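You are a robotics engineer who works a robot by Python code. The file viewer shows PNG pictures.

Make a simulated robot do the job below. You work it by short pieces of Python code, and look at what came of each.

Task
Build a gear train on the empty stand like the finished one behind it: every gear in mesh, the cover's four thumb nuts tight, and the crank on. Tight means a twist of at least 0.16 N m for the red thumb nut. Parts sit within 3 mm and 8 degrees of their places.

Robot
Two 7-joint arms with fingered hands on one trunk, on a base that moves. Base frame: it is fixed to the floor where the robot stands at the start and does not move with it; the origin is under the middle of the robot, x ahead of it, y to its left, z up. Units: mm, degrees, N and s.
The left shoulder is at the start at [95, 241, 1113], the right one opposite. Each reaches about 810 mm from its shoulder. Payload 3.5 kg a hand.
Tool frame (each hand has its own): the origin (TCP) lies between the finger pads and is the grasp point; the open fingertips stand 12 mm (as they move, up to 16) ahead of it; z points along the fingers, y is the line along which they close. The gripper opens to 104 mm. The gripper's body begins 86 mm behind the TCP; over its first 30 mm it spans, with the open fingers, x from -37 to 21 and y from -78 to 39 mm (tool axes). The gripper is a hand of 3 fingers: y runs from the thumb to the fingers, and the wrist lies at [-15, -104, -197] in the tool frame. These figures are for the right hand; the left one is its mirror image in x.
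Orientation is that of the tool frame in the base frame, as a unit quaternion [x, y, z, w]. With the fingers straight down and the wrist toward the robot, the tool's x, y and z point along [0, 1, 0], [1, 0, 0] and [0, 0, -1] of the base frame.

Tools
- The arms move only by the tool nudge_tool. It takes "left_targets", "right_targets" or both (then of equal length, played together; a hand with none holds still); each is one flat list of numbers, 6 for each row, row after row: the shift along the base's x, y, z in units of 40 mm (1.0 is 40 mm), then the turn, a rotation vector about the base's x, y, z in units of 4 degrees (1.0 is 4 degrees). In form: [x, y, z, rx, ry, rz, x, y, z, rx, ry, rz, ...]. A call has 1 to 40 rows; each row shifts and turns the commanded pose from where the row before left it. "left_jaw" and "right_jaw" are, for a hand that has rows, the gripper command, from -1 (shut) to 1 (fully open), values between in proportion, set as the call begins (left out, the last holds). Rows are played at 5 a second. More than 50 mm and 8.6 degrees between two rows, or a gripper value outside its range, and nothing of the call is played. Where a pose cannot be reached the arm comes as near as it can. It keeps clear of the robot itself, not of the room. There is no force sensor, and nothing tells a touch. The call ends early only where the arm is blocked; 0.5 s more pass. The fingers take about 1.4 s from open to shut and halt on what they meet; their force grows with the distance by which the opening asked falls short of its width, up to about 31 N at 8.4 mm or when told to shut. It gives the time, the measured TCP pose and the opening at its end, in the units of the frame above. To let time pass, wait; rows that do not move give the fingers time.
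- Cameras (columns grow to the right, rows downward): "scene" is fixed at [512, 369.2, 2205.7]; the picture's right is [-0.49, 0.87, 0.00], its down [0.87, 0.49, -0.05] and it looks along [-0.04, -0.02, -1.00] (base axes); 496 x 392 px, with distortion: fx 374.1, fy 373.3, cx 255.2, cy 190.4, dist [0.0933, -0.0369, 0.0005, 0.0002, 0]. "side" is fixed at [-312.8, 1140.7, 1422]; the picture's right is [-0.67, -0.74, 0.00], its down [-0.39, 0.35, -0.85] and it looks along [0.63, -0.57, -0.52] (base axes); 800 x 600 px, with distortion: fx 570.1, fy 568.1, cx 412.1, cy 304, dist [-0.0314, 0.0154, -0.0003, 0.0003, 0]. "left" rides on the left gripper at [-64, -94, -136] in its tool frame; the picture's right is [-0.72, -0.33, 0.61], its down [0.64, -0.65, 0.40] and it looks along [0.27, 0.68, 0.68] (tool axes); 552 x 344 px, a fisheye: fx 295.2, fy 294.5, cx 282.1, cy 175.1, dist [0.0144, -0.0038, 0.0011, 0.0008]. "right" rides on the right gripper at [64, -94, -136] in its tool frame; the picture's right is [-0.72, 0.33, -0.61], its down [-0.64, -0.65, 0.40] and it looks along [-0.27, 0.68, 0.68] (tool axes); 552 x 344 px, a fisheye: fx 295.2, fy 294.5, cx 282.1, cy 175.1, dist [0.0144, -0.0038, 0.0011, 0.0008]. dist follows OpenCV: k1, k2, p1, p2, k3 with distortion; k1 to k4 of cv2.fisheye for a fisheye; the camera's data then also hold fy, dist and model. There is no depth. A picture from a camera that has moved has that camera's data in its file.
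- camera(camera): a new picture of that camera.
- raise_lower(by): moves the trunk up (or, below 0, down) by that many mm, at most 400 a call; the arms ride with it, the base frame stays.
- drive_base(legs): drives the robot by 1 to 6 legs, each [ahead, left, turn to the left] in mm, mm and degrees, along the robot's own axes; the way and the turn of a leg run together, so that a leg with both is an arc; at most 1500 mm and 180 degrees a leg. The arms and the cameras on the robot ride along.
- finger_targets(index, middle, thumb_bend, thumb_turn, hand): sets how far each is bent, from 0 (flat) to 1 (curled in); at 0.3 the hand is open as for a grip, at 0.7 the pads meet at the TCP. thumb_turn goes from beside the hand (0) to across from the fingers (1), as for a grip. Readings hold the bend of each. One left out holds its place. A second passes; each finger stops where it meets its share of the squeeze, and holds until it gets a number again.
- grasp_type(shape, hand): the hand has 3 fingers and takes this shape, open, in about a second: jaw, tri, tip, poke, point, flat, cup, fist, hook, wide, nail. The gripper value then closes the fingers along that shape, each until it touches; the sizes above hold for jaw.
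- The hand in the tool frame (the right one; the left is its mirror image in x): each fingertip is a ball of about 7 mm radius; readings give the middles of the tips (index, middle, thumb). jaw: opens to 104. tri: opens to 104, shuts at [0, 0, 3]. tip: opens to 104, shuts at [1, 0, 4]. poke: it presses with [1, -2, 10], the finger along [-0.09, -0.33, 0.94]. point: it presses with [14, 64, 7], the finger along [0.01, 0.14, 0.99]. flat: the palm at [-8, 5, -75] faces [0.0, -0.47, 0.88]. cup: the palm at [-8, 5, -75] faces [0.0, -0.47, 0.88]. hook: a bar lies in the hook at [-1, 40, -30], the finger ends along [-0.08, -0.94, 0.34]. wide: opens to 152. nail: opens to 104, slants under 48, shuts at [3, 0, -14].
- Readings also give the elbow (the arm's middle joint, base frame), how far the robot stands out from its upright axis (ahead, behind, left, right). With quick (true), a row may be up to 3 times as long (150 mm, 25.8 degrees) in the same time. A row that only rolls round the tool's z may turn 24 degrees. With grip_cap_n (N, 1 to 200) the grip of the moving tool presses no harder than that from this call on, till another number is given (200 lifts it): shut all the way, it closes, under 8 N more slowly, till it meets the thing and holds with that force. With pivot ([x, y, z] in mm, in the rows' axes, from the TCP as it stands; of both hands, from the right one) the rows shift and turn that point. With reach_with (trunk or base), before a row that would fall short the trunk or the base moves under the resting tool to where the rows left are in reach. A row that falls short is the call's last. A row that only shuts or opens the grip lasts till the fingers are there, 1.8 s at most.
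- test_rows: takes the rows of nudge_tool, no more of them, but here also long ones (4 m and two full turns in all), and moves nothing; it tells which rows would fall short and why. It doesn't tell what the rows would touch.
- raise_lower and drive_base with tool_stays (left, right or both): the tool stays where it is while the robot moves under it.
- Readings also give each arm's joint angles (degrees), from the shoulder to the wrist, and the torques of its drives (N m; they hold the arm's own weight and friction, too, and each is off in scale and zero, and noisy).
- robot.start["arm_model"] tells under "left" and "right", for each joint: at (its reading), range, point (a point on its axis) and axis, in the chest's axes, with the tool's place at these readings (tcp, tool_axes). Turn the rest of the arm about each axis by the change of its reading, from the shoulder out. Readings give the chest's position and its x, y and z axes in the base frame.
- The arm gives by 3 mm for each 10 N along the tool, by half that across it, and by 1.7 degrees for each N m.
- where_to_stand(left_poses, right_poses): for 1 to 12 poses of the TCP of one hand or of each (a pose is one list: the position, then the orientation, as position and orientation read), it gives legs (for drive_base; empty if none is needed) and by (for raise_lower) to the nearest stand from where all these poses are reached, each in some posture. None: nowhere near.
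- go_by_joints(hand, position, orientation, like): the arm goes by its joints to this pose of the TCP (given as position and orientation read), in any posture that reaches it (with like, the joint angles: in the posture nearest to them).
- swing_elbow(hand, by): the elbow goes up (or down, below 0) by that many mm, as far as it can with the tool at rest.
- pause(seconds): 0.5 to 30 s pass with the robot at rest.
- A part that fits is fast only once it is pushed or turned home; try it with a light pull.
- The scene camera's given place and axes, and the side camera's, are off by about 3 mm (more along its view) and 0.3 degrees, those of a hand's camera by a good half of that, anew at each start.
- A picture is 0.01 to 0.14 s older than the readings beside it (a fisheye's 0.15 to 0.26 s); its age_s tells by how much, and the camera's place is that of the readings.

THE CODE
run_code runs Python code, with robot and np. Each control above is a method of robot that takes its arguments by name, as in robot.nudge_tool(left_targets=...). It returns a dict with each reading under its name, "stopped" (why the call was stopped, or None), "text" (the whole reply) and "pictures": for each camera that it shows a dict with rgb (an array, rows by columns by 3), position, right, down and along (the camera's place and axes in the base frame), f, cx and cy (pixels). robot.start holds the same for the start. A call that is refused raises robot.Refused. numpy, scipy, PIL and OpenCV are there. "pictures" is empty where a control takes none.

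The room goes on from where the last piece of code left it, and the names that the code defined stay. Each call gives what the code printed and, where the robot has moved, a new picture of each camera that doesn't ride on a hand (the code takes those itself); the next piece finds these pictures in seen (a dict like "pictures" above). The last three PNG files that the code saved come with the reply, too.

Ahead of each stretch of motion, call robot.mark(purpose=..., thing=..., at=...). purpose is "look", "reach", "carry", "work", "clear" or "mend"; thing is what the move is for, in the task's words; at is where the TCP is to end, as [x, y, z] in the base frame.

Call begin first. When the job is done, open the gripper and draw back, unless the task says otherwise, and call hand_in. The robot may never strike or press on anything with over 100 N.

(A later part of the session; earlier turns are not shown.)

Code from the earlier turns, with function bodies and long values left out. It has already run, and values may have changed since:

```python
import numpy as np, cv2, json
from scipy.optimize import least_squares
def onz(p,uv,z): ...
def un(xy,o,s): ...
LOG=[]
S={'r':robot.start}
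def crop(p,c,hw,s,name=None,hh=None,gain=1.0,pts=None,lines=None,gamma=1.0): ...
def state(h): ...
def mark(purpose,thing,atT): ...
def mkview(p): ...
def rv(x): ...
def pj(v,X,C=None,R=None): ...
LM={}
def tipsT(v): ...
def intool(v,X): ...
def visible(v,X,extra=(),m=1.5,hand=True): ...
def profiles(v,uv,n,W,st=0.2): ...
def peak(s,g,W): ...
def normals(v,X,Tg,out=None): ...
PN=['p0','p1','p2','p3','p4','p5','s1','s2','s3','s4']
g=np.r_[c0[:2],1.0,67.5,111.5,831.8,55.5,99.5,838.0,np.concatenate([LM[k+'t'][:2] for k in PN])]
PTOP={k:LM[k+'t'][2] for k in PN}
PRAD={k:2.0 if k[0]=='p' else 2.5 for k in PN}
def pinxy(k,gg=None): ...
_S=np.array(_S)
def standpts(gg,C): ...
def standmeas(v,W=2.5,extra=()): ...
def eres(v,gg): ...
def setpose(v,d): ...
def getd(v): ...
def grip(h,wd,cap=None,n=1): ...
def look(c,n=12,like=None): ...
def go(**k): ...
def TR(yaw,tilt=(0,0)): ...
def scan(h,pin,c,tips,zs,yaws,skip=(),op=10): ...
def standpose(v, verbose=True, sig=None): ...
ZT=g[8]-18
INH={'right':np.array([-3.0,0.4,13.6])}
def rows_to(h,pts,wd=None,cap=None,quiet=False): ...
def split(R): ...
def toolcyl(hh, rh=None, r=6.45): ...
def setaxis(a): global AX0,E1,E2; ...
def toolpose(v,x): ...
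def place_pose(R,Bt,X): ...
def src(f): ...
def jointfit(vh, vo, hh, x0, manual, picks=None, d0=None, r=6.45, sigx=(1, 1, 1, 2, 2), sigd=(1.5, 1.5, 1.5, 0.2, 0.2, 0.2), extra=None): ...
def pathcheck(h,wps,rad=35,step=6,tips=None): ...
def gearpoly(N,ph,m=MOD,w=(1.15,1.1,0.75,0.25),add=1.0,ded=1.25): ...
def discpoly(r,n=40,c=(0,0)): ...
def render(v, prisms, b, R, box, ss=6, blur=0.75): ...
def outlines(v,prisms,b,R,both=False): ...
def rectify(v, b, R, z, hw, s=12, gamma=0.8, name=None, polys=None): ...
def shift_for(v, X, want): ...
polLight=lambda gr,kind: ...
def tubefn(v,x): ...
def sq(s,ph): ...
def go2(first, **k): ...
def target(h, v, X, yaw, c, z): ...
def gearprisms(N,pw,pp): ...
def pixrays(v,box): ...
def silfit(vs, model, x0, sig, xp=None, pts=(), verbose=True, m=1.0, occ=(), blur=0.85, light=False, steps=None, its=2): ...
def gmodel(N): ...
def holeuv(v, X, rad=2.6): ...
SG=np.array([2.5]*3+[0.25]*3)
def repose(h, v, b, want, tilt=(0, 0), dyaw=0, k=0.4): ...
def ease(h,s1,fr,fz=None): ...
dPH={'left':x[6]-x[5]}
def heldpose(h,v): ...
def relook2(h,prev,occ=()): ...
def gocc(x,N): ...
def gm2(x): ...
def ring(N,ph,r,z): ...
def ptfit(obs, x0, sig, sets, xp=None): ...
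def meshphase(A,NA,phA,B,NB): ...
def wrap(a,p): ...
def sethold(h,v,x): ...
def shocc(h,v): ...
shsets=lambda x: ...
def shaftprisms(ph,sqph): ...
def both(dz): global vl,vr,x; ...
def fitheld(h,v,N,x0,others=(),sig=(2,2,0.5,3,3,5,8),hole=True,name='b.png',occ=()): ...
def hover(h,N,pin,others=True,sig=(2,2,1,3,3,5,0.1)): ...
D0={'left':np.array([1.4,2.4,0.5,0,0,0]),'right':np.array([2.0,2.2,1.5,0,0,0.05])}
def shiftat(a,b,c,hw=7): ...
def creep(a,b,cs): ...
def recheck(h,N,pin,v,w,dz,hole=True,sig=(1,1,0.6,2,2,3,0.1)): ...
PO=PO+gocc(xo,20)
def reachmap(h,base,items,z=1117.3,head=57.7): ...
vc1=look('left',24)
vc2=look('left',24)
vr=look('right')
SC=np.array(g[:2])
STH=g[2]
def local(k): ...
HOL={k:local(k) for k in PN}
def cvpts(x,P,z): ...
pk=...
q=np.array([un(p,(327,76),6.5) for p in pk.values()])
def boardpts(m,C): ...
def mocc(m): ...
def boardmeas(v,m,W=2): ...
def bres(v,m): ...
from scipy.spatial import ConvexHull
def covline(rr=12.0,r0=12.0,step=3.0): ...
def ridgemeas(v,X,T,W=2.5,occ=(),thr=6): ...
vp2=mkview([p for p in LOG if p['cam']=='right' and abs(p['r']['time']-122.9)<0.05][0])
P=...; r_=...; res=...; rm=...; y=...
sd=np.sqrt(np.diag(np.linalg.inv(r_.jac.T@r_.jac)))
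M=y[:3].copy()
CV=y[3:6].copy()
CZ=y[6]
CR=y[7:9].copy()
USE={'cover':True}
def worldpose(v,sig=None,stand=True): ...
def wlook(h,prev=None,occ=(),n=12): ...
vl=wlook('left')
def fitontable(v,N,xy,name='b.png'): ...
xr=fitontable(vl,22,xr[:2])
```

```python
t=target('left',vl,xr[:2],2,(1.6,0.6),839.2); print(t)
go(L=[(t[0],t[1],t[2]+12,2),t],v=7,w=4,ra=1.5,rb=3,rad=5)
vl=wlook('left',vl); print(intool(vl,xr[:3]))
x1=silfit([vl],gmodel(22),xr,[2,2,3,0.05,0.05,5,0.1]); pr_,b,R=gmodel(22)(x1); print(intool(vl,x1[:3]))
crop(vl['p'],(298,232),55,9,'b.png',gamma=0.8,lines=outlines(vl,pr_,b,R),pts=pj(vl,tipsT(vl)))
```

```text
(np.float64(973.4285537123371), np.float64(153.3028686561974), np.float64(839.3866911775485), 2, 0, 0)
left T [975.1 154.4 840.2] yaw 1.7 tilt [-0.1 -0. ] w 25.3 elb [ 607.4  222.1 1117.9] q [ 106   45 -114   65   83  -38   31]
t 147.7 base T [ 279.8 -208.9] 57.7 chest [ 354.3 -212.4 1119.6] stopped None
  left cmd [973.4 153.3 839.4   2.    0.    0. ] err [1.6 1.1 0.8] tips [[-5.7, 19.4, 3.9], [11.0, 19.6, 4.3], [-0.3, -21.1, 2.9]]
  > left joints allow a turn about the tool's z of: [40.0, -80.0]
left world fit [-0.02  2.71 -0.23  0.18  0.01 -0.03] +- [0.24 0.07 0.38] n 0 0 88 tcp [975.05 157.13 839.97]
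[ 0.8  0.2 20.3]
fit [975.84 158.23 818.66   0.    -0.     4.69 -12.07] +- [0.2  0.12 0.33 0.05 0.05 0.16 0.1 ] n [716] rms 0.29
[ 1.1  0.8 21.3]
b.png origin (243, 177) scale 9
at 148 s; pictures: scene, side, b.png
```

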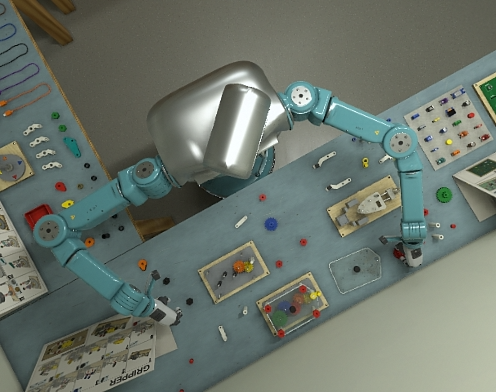

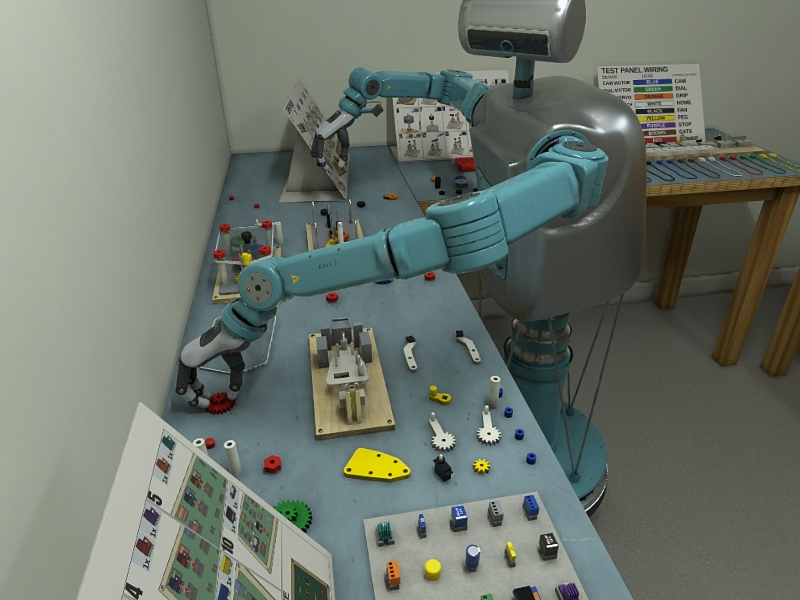

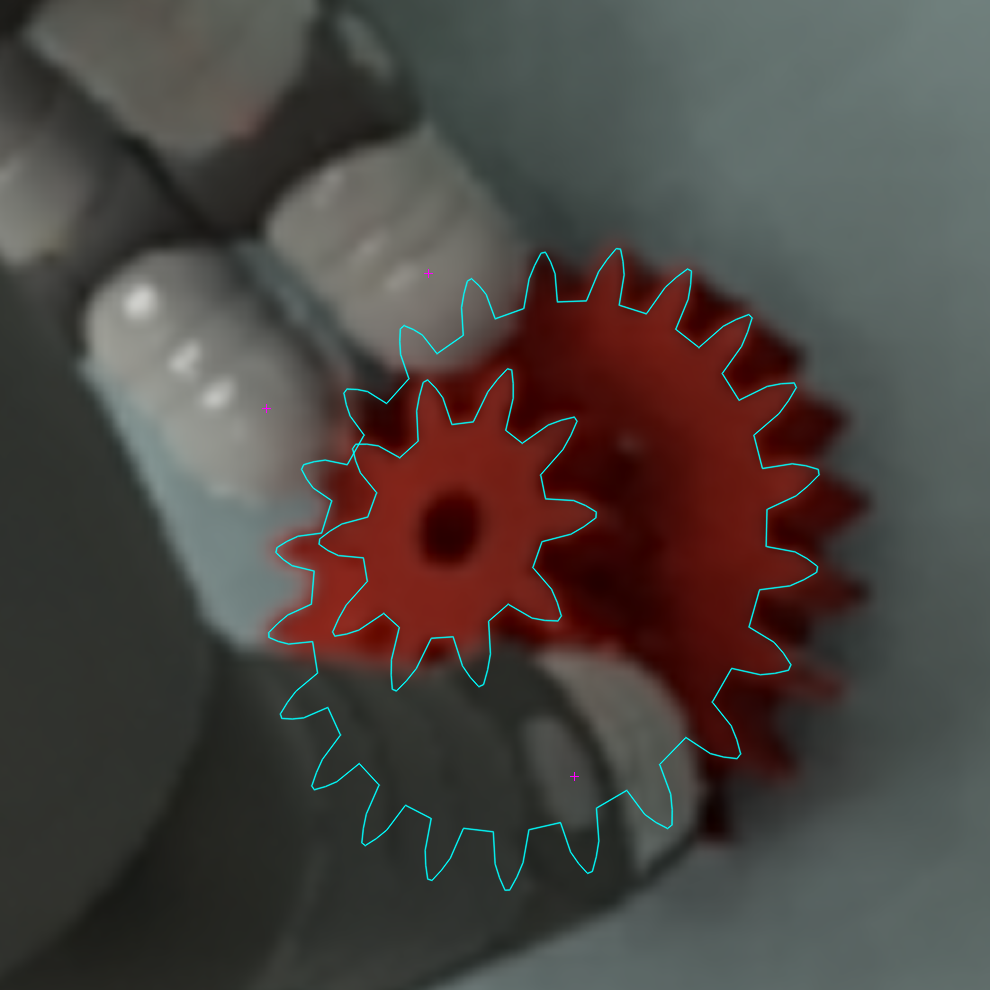

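```python
s=state('left'); rows_to('left',[s+[0.1,-0.3,-1.2,0,0,0]]); r=grip('left',-10,cap=8,n=2)
pl=vl; vl=wlook('left',vl)
x1=silfit([vl],gmodel(22),xr,[2,2,0.1,0.05,0.05,5,3]); c=intool(vl,x1[:3]); print(c,[round(float(np.hypot(*(np.array(t[:2])-c[:2]))),1) for t in r['left_fingertips']])
crop(vl['p'],(298,232),55,9,'b.png',gamma=0.8,pts=pj(vl,tipsT(vl)))
```

```text
left T [975.1 154.  840.1] yaw 1.7 tilt [-0.1 -0. ] w 25.3 elb [ 608.1  219.6 1117.8] q [ 106   45 -114   65   83  -38   31]
t 148.4 base T [ 279.8 -208.9] 57.7 chest [ 355.  -211.9 1118.1] stopped None
  left cmd [973.5 153.  838.2   2.    0.    0. ] err [1.6 1.  1.9] tips [[-5.7, 19.4, 3.9], [11.0, 19.6, 4.3], [-0.3, -20.2, 2.7]]
left T [974.8 153.1 840.7] yaw 1.7 tilt [-0.1 -0. ] w 15.9 elb [ 608.1  219.6 1117.8] q [ 106   45 -114   65   83  -38   31]
t 149.4 base T [ 279.8 -208.9] 57.7 chest [ 355.3 -211.9 1118.1] stopped None
tips [[-5.7, 16.9, 3.9], [11.0, 15.0, 4.2], [-0.2, -15.0, 3.8]] bend [0.63, 0.64, 0.65, 1.0]
left world fit [ 0.23  3.01 -0.06  0.14  0.01 -0.01] +- [0.24 0.07 0.37] n 0 0 90 tcp [975.07 156.11 840.64]
fit [977.33 157.42 819.62  -0.     0.01   3.74 -12.07] +- [0.08 0.06 0.1  0.05 0.05 0.19 3.  ] n [682] rms 0.33
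[ 1.2  2.3 21. ] [16.2, 16.0, 17.3]
b.png origin (243, 177) scale 9
at 149 s; pictures: scene, side, b.png
```

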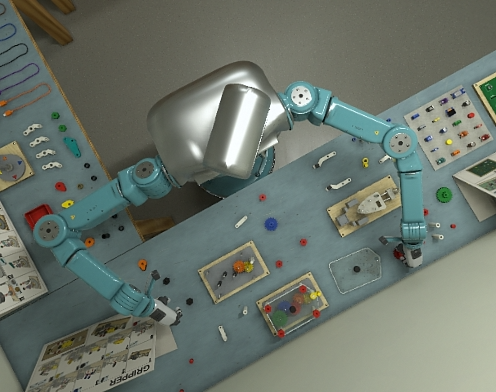

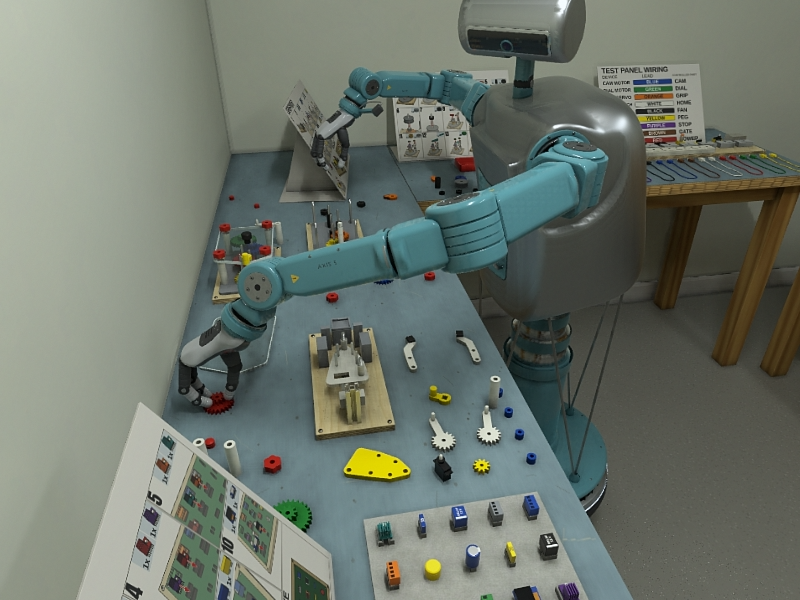

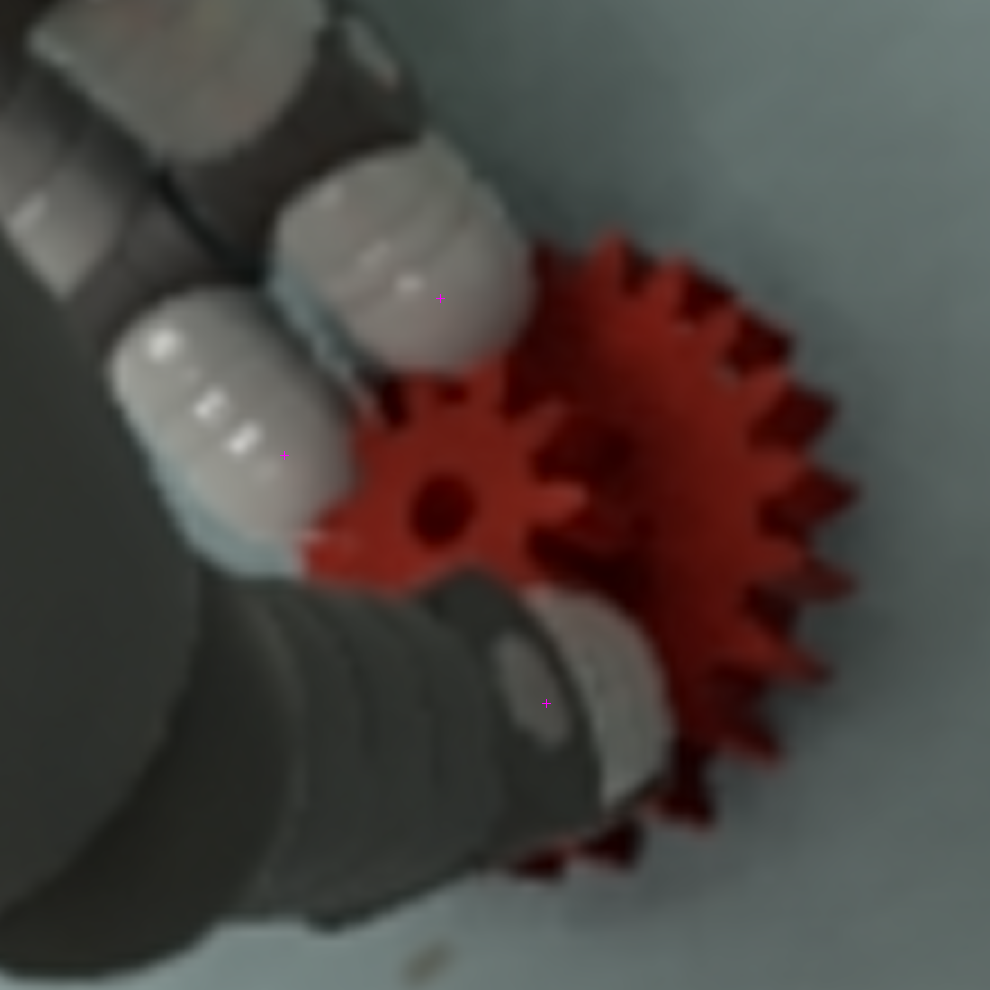

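```python
mark('carry','red gear',(*pinxy('p3'),876))
s=state('left'); rows_to('left',[s+[0,0,z,0,0,0] for z in (1.2,2.6,4.5,7,10,13,16)])
pl2=vl; vl=wlook('left',vl)
def holdmarks(v,h,x):
    T=tipsT(v); return dict(index=pj(v,T[0])[0],middle=pj(v,T[1])[0],thumb=pj(v,T[2])[0],hole=pj(v,x[:3]+[0,0,17])[0],tooth=pj(v,x[:3]+[0,0,4]+v['Rt']@[-24 if h=='left' else 24,-3,0])[0])
CS=holdmarks(pl2,'left',x1); creep(pl2,vl,CS)
x=fitheld('left',vl,22,np.r_[vl['t']+vl['Rt']@c,0,0,x1[5],x1[5]-16.36],sig=(2,2,0.5,4,4,5,0.5))
```

```text
left T [974.4 152.9 852.8] yaw 1.7 tilt [-0.1 -0. ] w 15.5 elb [ 608.2  220.9 1126. ] q [ 107   45 -113   66   83  -40   31]
t 151.1 base T [ 279.8 -208.9] 57.7 chest [ 355.5 -211.7 1118.1] stopped None
  left cmd [973.5 153.  854.2   2.    0.    0. ] err [ 0.8 -0.1 -1.4] tips [[-6.7, 16.2, 2.3], [11.0, 15.0, 4.2], [-0.4, -13.5, 3.0]]
left world fit [ 0.7   2.77 -1.38  0.18  0.05 -0.1 ] +- [0.24 0.07 0.39] n 0 0 101 tcp [975.06 155.69 851.42]
{'index': [1.33, 2.1], 'middle': [-0.05, 1.14], 'thumb': [-0.51, 0.03], 'hole': [-0.95, -0.02], 'tooth': [-0.94, -0.73]}
fit [977.74 157.35 830.29  -0.52   0.67   4.76 -12.62] +- [0.22 0.12 0.29 0.54 0.57 0.3  0.5 ] n [675] rms 0.32
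in tool [ 1.6  2.7 21.1] top [1.7 2.9 4.1]
b.png origin (249, 187) scale 9
at 151 s; pictures: scene, side, b.png
```

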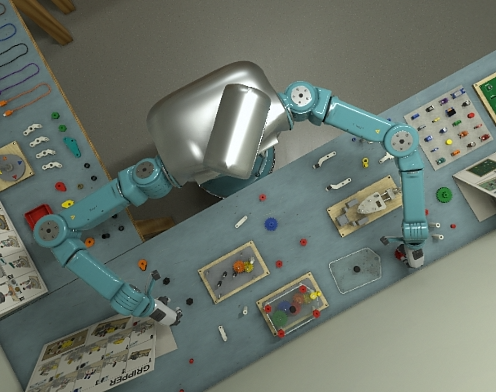

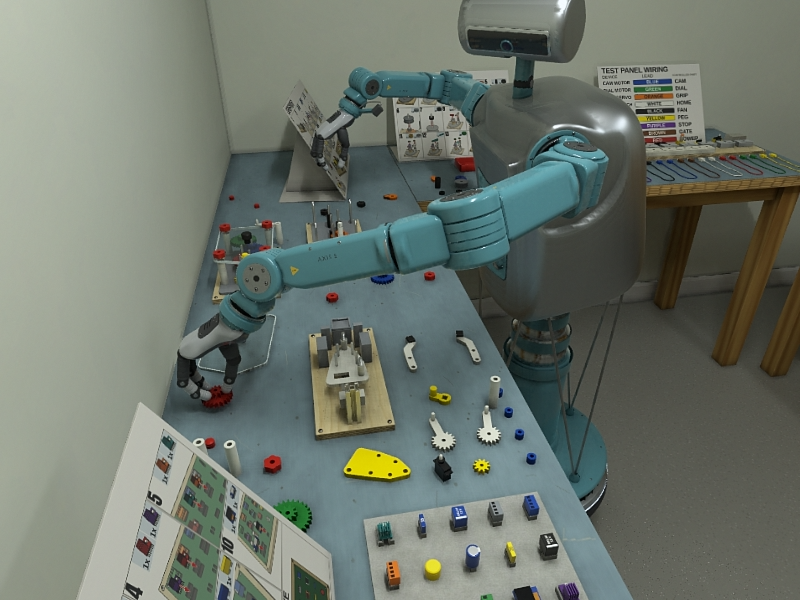

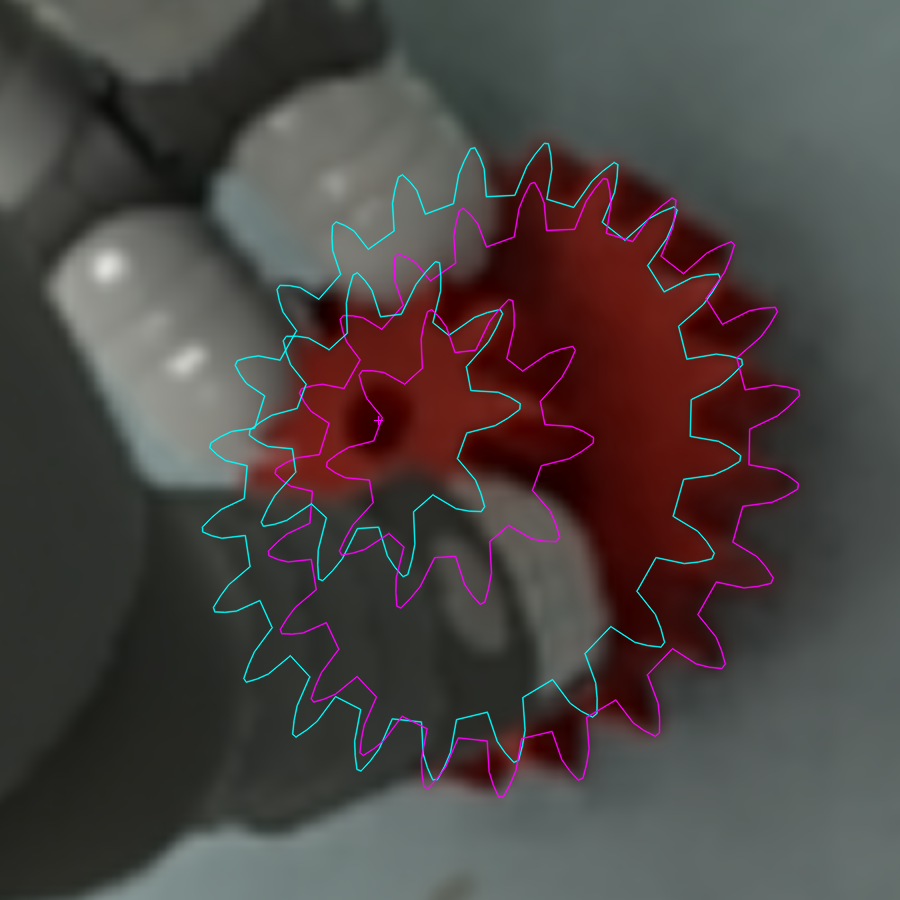

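```python
def pinocc(ks): return [(np.r_[pinxy(k),838],np.r_[pinxy(k),PTOP[k]],PRAD[k]+0.3) for k in ks]
vr=relook2('right',vr,PO)
xo=silfit([vr],gmodel(20),np.r_[pinxy('p2'),846.7,0,0,37.3,55.3],[0.4,0.4,1,0.5,0.5,4,0.1],occ=pinocc(['p2','p3','p4'])+[(np.r_[pinxy('p1'),842],np.r_[pinxy('p1'),843],19),(np.r_[pinxy('p3'),838],np.r_[pinxy('p3'),852],7)]); pr_,b,R=gmodel(20)(xo)
crop(vr['p'],pj(vr,b+[0,0,8])[0],30,15,'a.png',gamma=0.8,lines=outlines(vr,pr_,b,R))
scan('left','p3',INH['left'][:2],S['r']['left_fingertips'],[895,885,876],range(-25,31,5),op=12)
dPH['left']=-360/22
want=meshphase('p2',10,xo[5]+18,'p3',22); print(want,wrap(want-x[5],360/22))
```

```text
right stand fit [ 1.9   2.74 -0.75 -0.02  0.03  0.06] +- [0.18 0.13 0.54] n 482 med 0.10 tcp [ 745.53 -616.64  950.35]
fit [ 748.94 -376.73  845.99    0.12   -0.01   39.3    55.3 ] +- [0.17 0.3  0.39 0.47 0.46 0.68 0.1 ] n [336] rms 0.47
a.png origin (31, 25) scale 15
left p3 yaw -25 [(9.6, 'p2'), (7.4, 'p2'), (7.0, 'p2')]
left p3 yaw -20 [(11.7, 'p2'), (9.7, 'p2'), (9.4, 'p2')]
left p3 yaw -15 [(13.8, 'p2'), (12.0, 'p2'), (11.7, 'p2')]
left p3 yaw -10 [(15.8, 'p2'), (14.2, 'p2'), (13.5, 'p2')]
left p3 yaw -5 [(17.7, 'p2'), (16.4, 'p2'), (15.0, 'p2')]
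left p3 yaw 0 [(17.7, 'p4'), (17.0, 'p4'), (16.3, 'p2')]
left p3 yaw 5 [(16.1, 'p4'), (14.8, 'p4'), (14.6, 'p4')]
left p3 yaw 10 [(14.1, 'p4'), (12.5, 'p4'), (12.2, 'p4')]
left p3 yaw 15 [(12.1, 'p4'), (10.2, 'p4'), (9.9, 'p4')]
left p3 yaw 20 [(10.1, 'p4'), (7.9, 'p4'), (7.6, 'p4')]
left p3 yaw 25 [(8.0, 'p4'), (5.6, 'p4'), (5.2, 'p4')]
left p3 yaw 30 [(6.1, 'p4'), (3.0, 'p4'), (2.5, 'p4')]
13.293432895752247 -7.834624088560451
at 151 s; pictures: a.png
```

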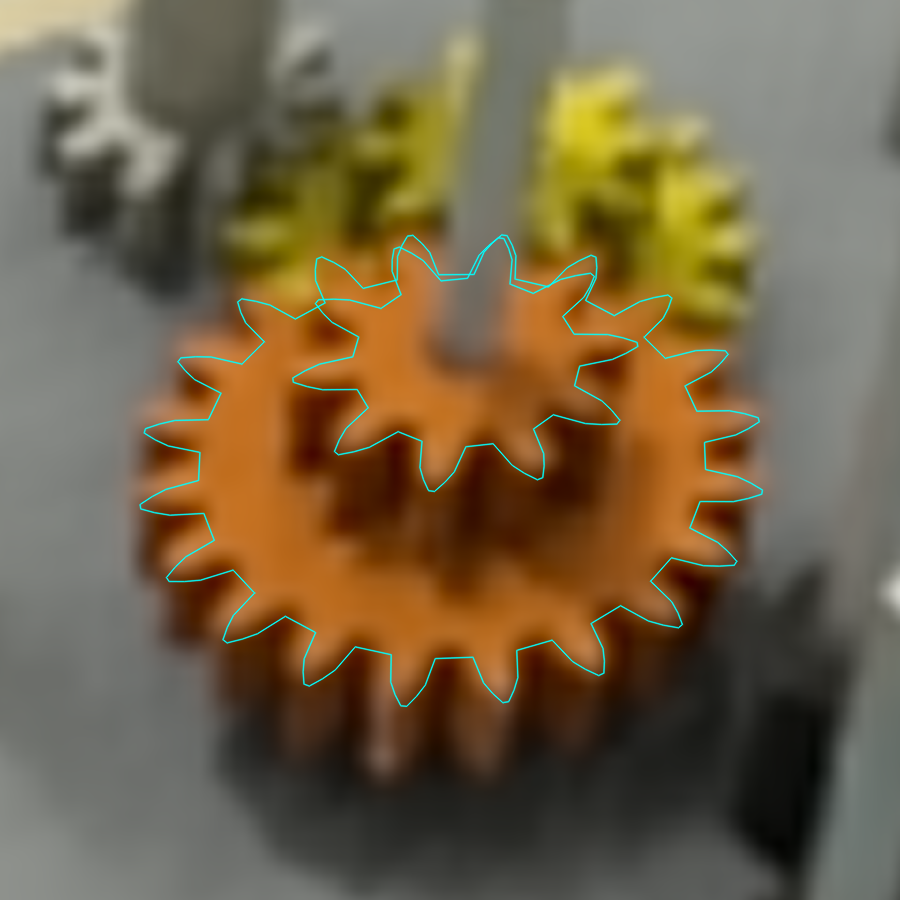

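```python
want=meshphase('p2',10,56,'p3',22); yw=state('left')[3]+wrap(want-x[5],360/22); print(want,yw)
def hoverpose(h,pin,yaw,off,gap=8): return np.r_[pinxy(pin)-(TR(yaw)@np.r_[INH[h][:2],0])[:2]-off[:2],PTOP[pin]+gap+INH[h][2]-off[2],yaw,0,0]
s1=hoverpose('left','p3',yw,np.array([2,2.5,0.7]))
Lw=[(965,135,915,1),(870,-80,945,-2),(s1[0]+12,s1[1]+40,945,yw),(s1[0],s1[1],938),tuple(s1)]
pathcheck('left',Lw,rad=30,step=8)
go(L=Lw,rad=30,v=38,ra=3,rb=4)
vl,vr,x=hover('left',22,'p3')
```

```text
13.8835567306961 -5.244500253616598
left [974. 153. 854.   2.   0.   0.] q [ 108   46 -114   67   82  -40   32] e 0.1 elbow [ 606.  226. 1125.] (463.2, 'shaft')
left [921.  35. 929.  -0.   0.   0.] q [ 120   45 -114   93   72  -54   57] e 0.0 elbow [ 601.  222. 1175.] (363.8, 'shaft')
left [ 857. -119.  945.   -2.    0.    0.] q [ 123   29 -110  105   67  -66   82] e 0.0 elbow [ 639.  149. 1202.] (215.3, 'shaft')
left [ 804. -278.  945.   -4.    0.    0.] q [ 121    3 -105   96   70  -74   94] e 0.0 elbow [ 664.   14. 1207.] (61.6, 'shaft')
left [ 762. -408.  924.   -5.    0.    0.] q [109 -21 -96  73  62 -84  92] e 0.1 elbow [ 646. -105. 1145.] (19.4, 'p3')
worst (19.4, 'p3', array([ 762., -408.,  924.,   -5.,    0.,    0.]))
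left T [ 761.3 -408.5  921.9] yaw -5.4 tilt [ 0.1 -0.2] w 13.9 elb [ 647.8 -103.  1128.5] q [106 -20 -92  74  57 -87  90]
t 155.8 base T [ 279.8 -208.9] 57.7 chest [ 355.5 -212.2 1116.9] stopped None
  left cmd [ 761.7 -407.9  924.1   -5.2    0.     0. ] err [-0.4 -0.7 -2.2] tips [[-6.7, 14.8, 4.2], [11.0, 14.8, 3.4], [-0.4, -13.5, 3.0]]
  > left joints allow a turn about the tool's z of: [110.0, 0.0]
left stand fit [ 2.75  3.06  0.14  0.04  0.2  -0.07] +- [0.16 0.07 0.26] n 241 med 0.08 tcp [ 764.04 -405.45  922.04]
right stand fit [ 4.19  3.19 -0.4   0.13 -0.04  0.16] +- [0.23 0.16 0.66] n 305 med 0.11 tcp [ 745.73 -616.8   949.1 ]
fit [ 766.69 -404.27  901.32    0.02    2.17   -0.41  -18.67] +- [0.14 0.09 0.18 0.39 0.42 0.24 0.1 ] n [650, 506] rms 0.43
in tool [ 1.4  2.5 20.7] top [1.5 3.2 3.7]
b.png origin (249, 187) scale 9
a.png origin (57, -3) scale 12
pin-part [-0.1  0.2] gap 5.7
at 156 s; pictures: scene, side, b.png, a.png
```

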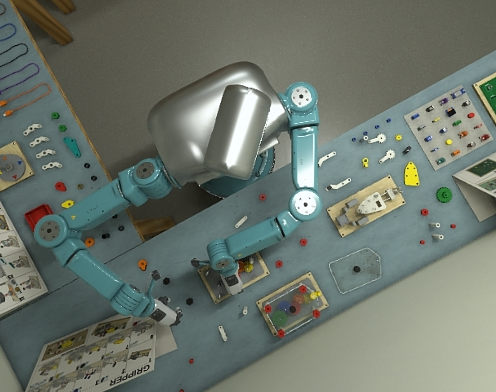

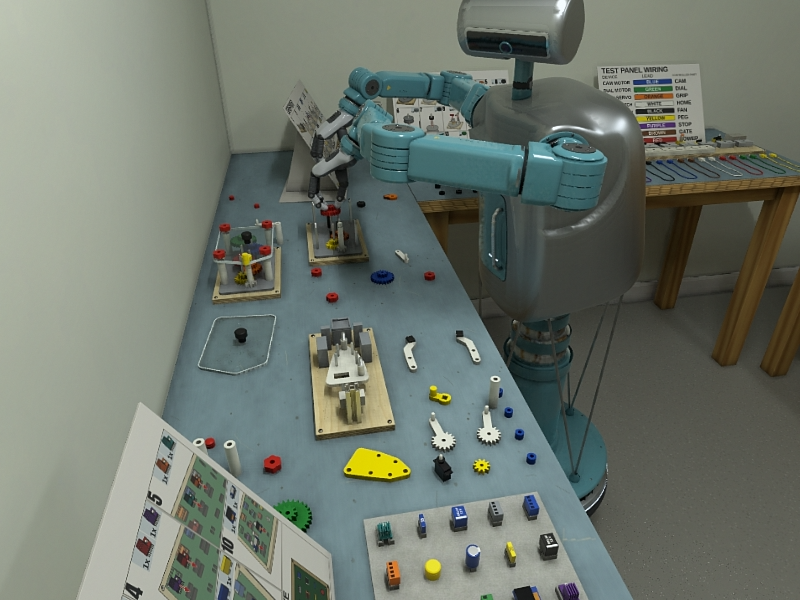

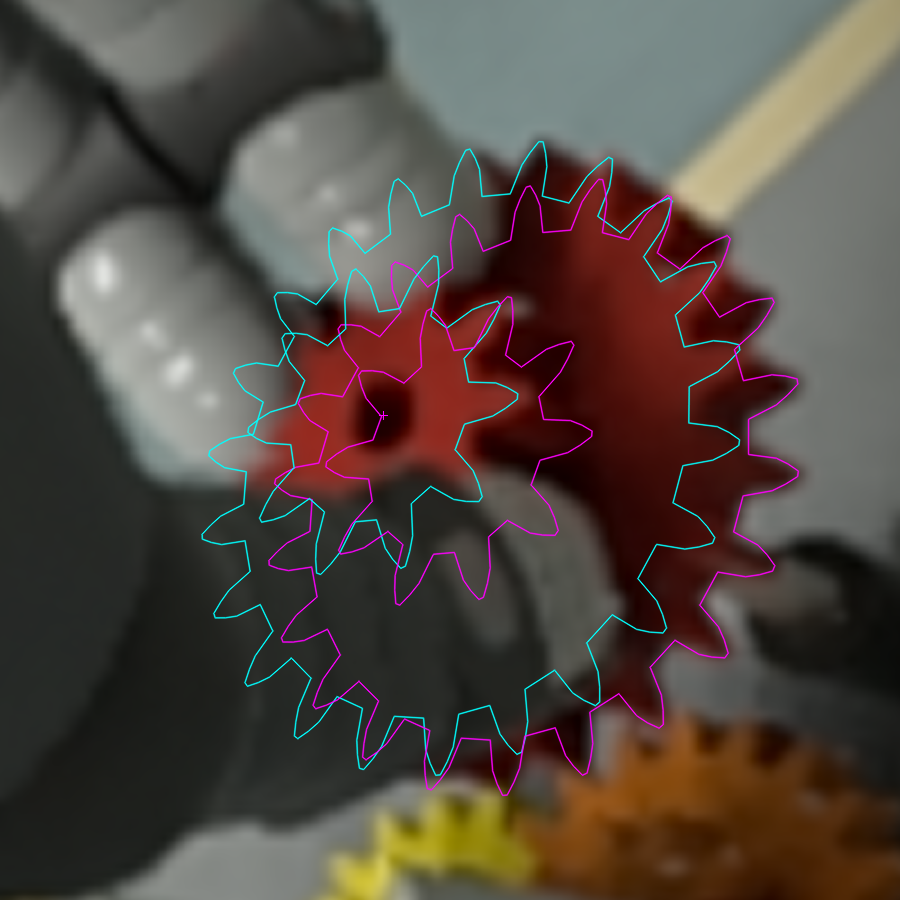

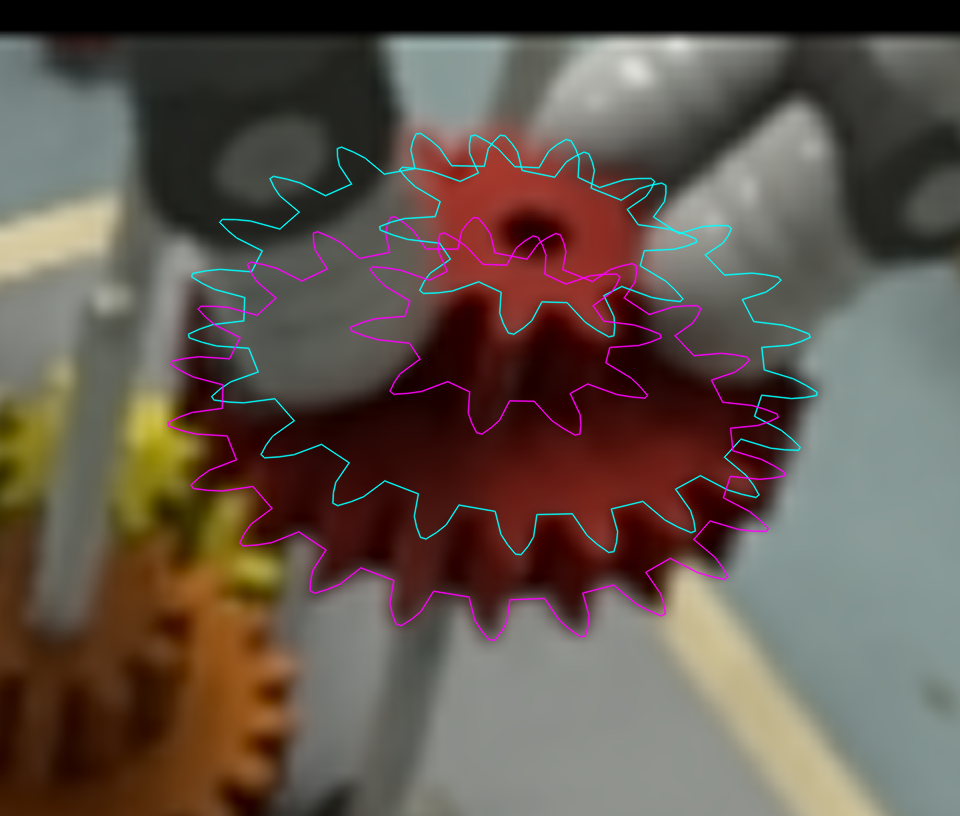

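```python
s1=repose('left',vl,x[:3],np.r_[pinxy('p3'),PTOP['p3']+2.3],tilt=(0,-1.6),dyaw=-2); print(s1)
rows_to('left',ease('left',s1,[0.55,1],[0.5,1]))
vl,vr,x=recheck('left',22,'p3',vl,vr,-3.4)
```

```text
[ 761.  -407.6  920.6   -7.2   -0.1   -1.6]
left T [ 762.3 -407.4  919.6] yaw -7.5 tilt [-0.2 -1.7] w 13.9 elb [ 650.1  -99.  1126.9] q [106 -19 -93  76  55 -86  90]
t 156.6 base T [ 279.8 -208.9] 57.7 chest [ 355.4 -212.1 1116.9] stopped None
  left cmd [ 761.  -407.6  920.6   -7.2   -0.1   -1.6] err [ 1.3  0.2 -1. ] tips [[-6.7, 14.8, 4.2], [11.0, 14.8, 3.4], [-0.4, -13.5, 3.0]]
left stand fit [ 1.11  2.37 -0.98  0.17  0.27  0.22] +- [0.14 0.07 0.27] n 243 med 0.08 tcp [ 763.37 -405.06  918.62]
by hand pose [-0.  -0.1] 898.0
right stand fit [ 4.12  2.98  0.    0.13 -0.05  0.14] +- [0.24 0.17 0.67] n 308 med 0.13 tcp [ 745.66 -617.01  949.5 ]
fit [ 766.44 -403.64  897.9     0.13    0.35   -3.45  -20.45] +- [0.13 0.08 0.16 0.37 0.43 0.23 0.1 ] n [641, 485] rms 0.44
in tool [ 1.7  2.4 20.8] top [1.8 2.9 3.8]
b.png origin (249, 187) scale 9
a.png origin (55, 0) scale 12
pin-part [ 0.1 -0.4] gap 2.2
at 157 s; pictures: scene, side, b.png, a.png
```

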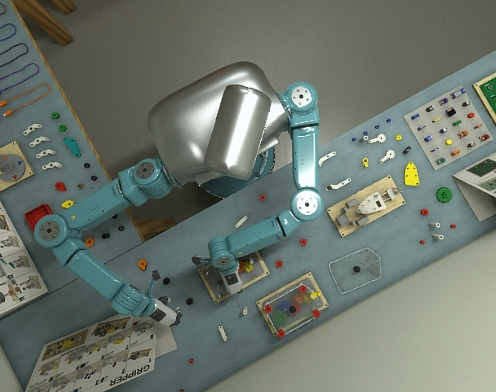

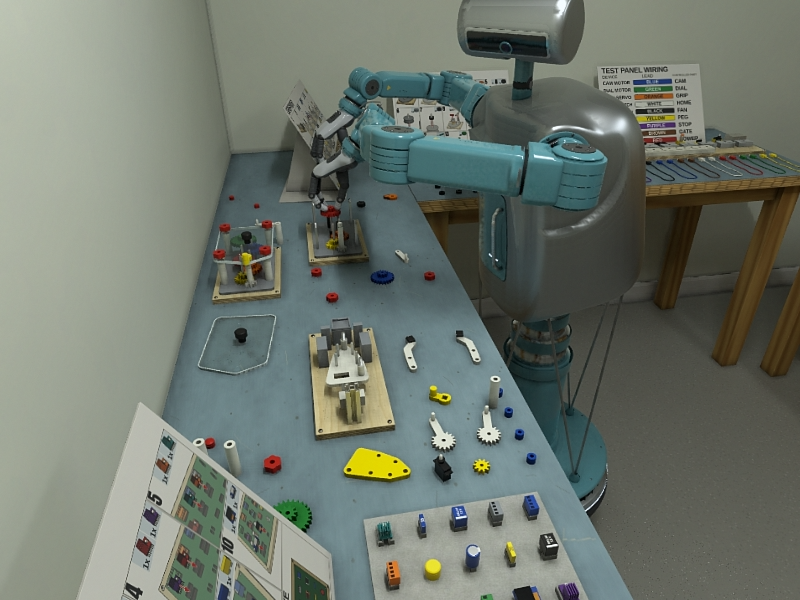

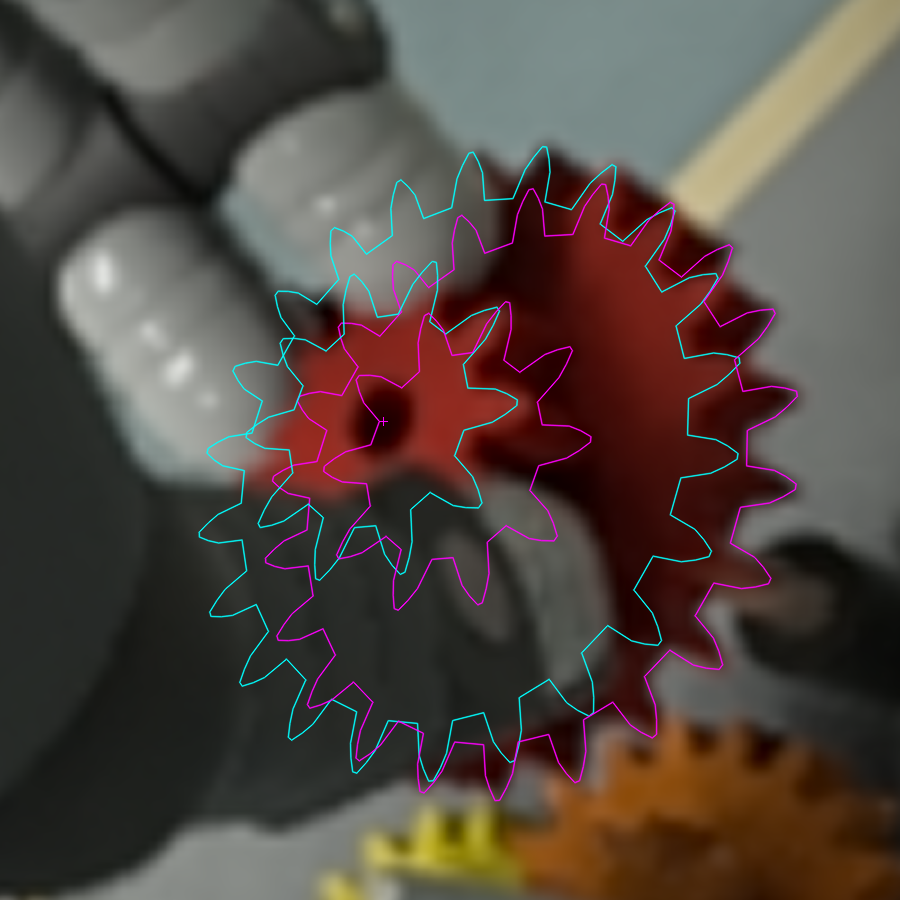

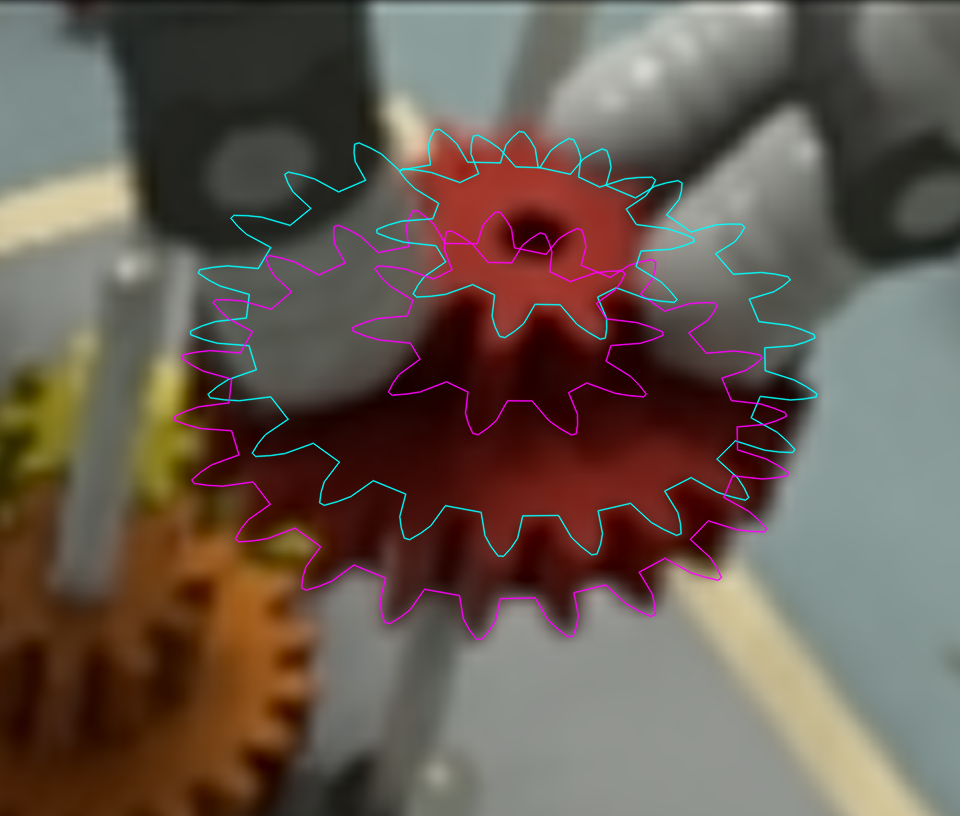

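```python
s=state('left')
rows_to('left',[s+[0.05,-0.2,z,0,0,0] for z in (-1,-2.4,-4.2,-6.5,-9)])
vl,vr,x=recheck('left',22,'p3',vl,vr,-9)
```

```text
left T [ 762.5 -406.7  909.8] yaw -7.3 tilt [-0.1 -1.7] w 13.8 elb [ 651.3 -100.8 1117. ] q [103 -19 -93  76  53 -86  90]
t 158.2 base T [ 279.8 -208.9] 57.7 chest [ 355.6 -212.1 1116.5] stopped None
  left cmd [ 761.1 -407.8  911.6   -7.2   -0.1   -1.6] err [ 1.4  1.2 -1.8] tips [[-6.7, 14.8, 4.2], [11.0, 14.8, 3.4], [-0.4, -13.5, 3.0]]
left stand fit [ 0.93  1.64 -0.62  0.05  0.23 -0.1 ] +- [0.14 0.06 0.24] n 237 med 0.09 tcp [ 763.43 -405.04  909.18]
by hand pose [ 0.  -0.4] 888.5
right stand fit [ 4.18  3.09 -0.37  0.12 -0.05  0.15] +- [0.24 0.17 0.67] n 308 med 0.12 tcp [ 745.72 -616.91  949.13]
fit [ 766.2  -403.79  888.58   -0.26    0.49   -3.45  -20.62] +- [0.13 0.09 0.16 0.37 0.43 0.23 0.1 ] n [554, 463] rms 0.42
in tool [ 1.6  2.1 20.7] top [1.7 2.6 3.7]
b.png origin (249, 187) scale 9
a.png origin (53, 7) scale 12
pin-part [ 0.3 -0.3] gap -7.1
at 158 s; pictures: scene, side, b.png, a.png
```

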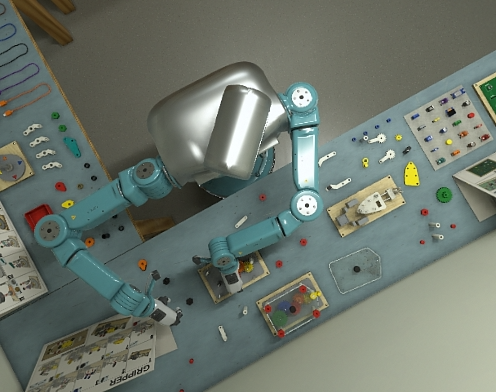

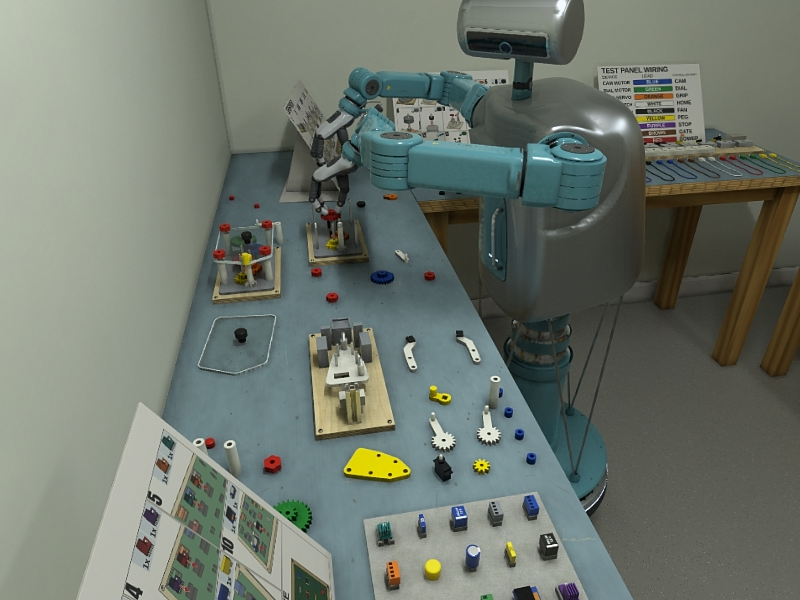

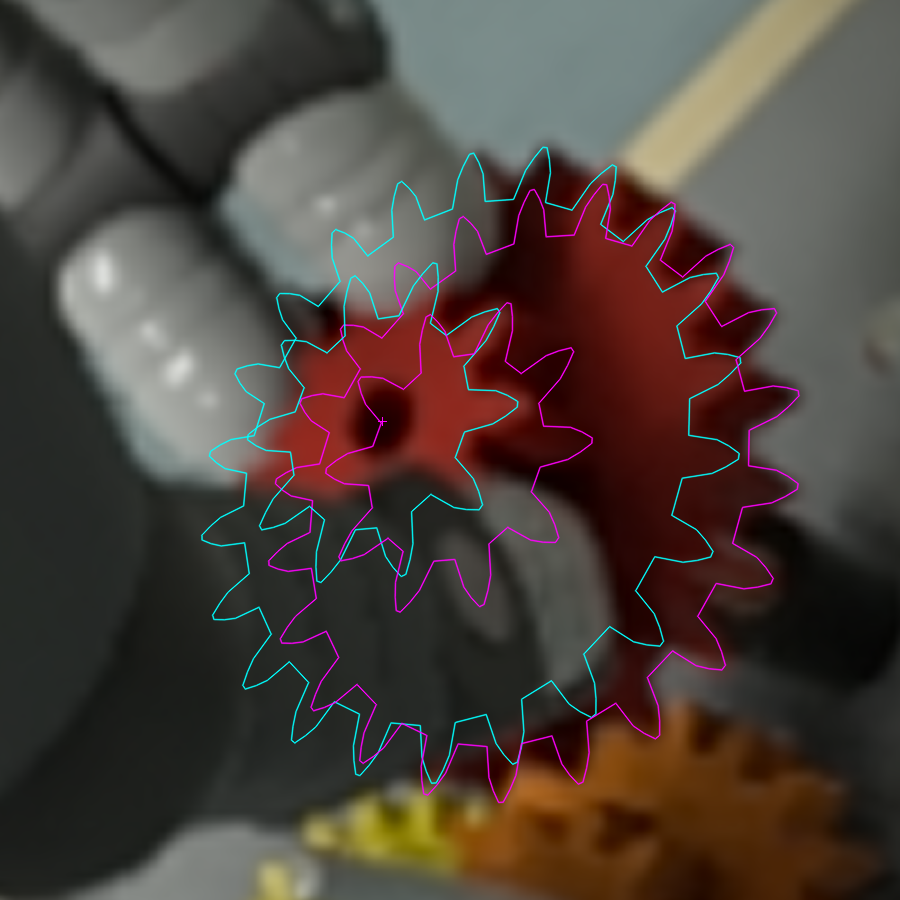

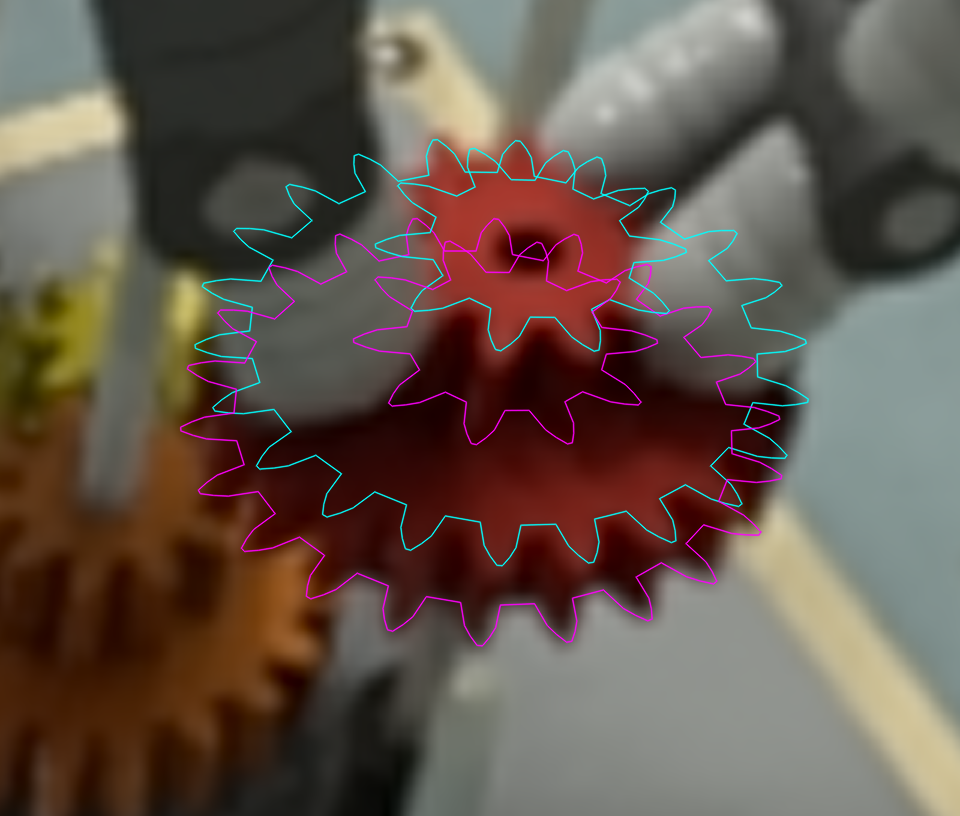

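```python
s=state('left'); zz=np.cumsum([3,5,6,5,3.5,2.5,2,2])
rows_to('left',[s+[0.15,-0.2,-z,0.9*min(1,z/14),0,0] for z in zz])
vl=relook2('left',vl,PO+gocc(x-[0,0,29,0,0,0,0],22)); x=heldpose('left',vl); print(x); pr_,b,R=gmodel(22)(x)
crop(vl['p'],(305,245),60,8,'b.png',gamma=0.65,lines=outlines(vl,pr_,b,R))
vr=relook2('right',vr,vl['occ']); crop(vr['p'],pj(vr,b)[0],40,12,'a.png',hh=34,gamma=0.7,lines=outlines(vr,pr_,b,R))
```

```text
left T [ 762.6 -407.9  881.3] yaw -6.3 tilt [-0.1 -1.8] w 13.8 elb [ 647.9 -102.9 1092.2] q [ 98 -20 -93  75  48 -87  90]
t 160.1 base T [ 279.8 -208.9] 57.7 chest [ 355.5 -211.7 1117.2] stopped None
  left cmd [ 761.2 -408.   882.6   -6.3   -0.1   -1.6] err [ 1.4  0.1 -1.3] tips [[-6.7, 14.8, 4.2], [11.0, 14.8, 3.4], [-0.4, -13.5, 3.0]]
left stand fit [ 1.    2.84  1.31 -0.05  0.27 -0.04] +- [0.09 0.04 0.17] n 235 med 0.09 tcp [ 763.58 -405.1   882.61]
[ 766.4 -403.8  862.    -0.4    0.4   -2.4  -19.6]
b.png origin (245, 185) scale 8
right stand fit [ 4.35  3.19  0.12  0.09 -0.04  0.16] +- [0.2  0.16 0.62] n 331 med 0.13 tcp [ 745.8  -616.86  949.62]
a.png origin (48, 28) scale 12
at 160 s; pictures: scene, side, b.png, a.png
```

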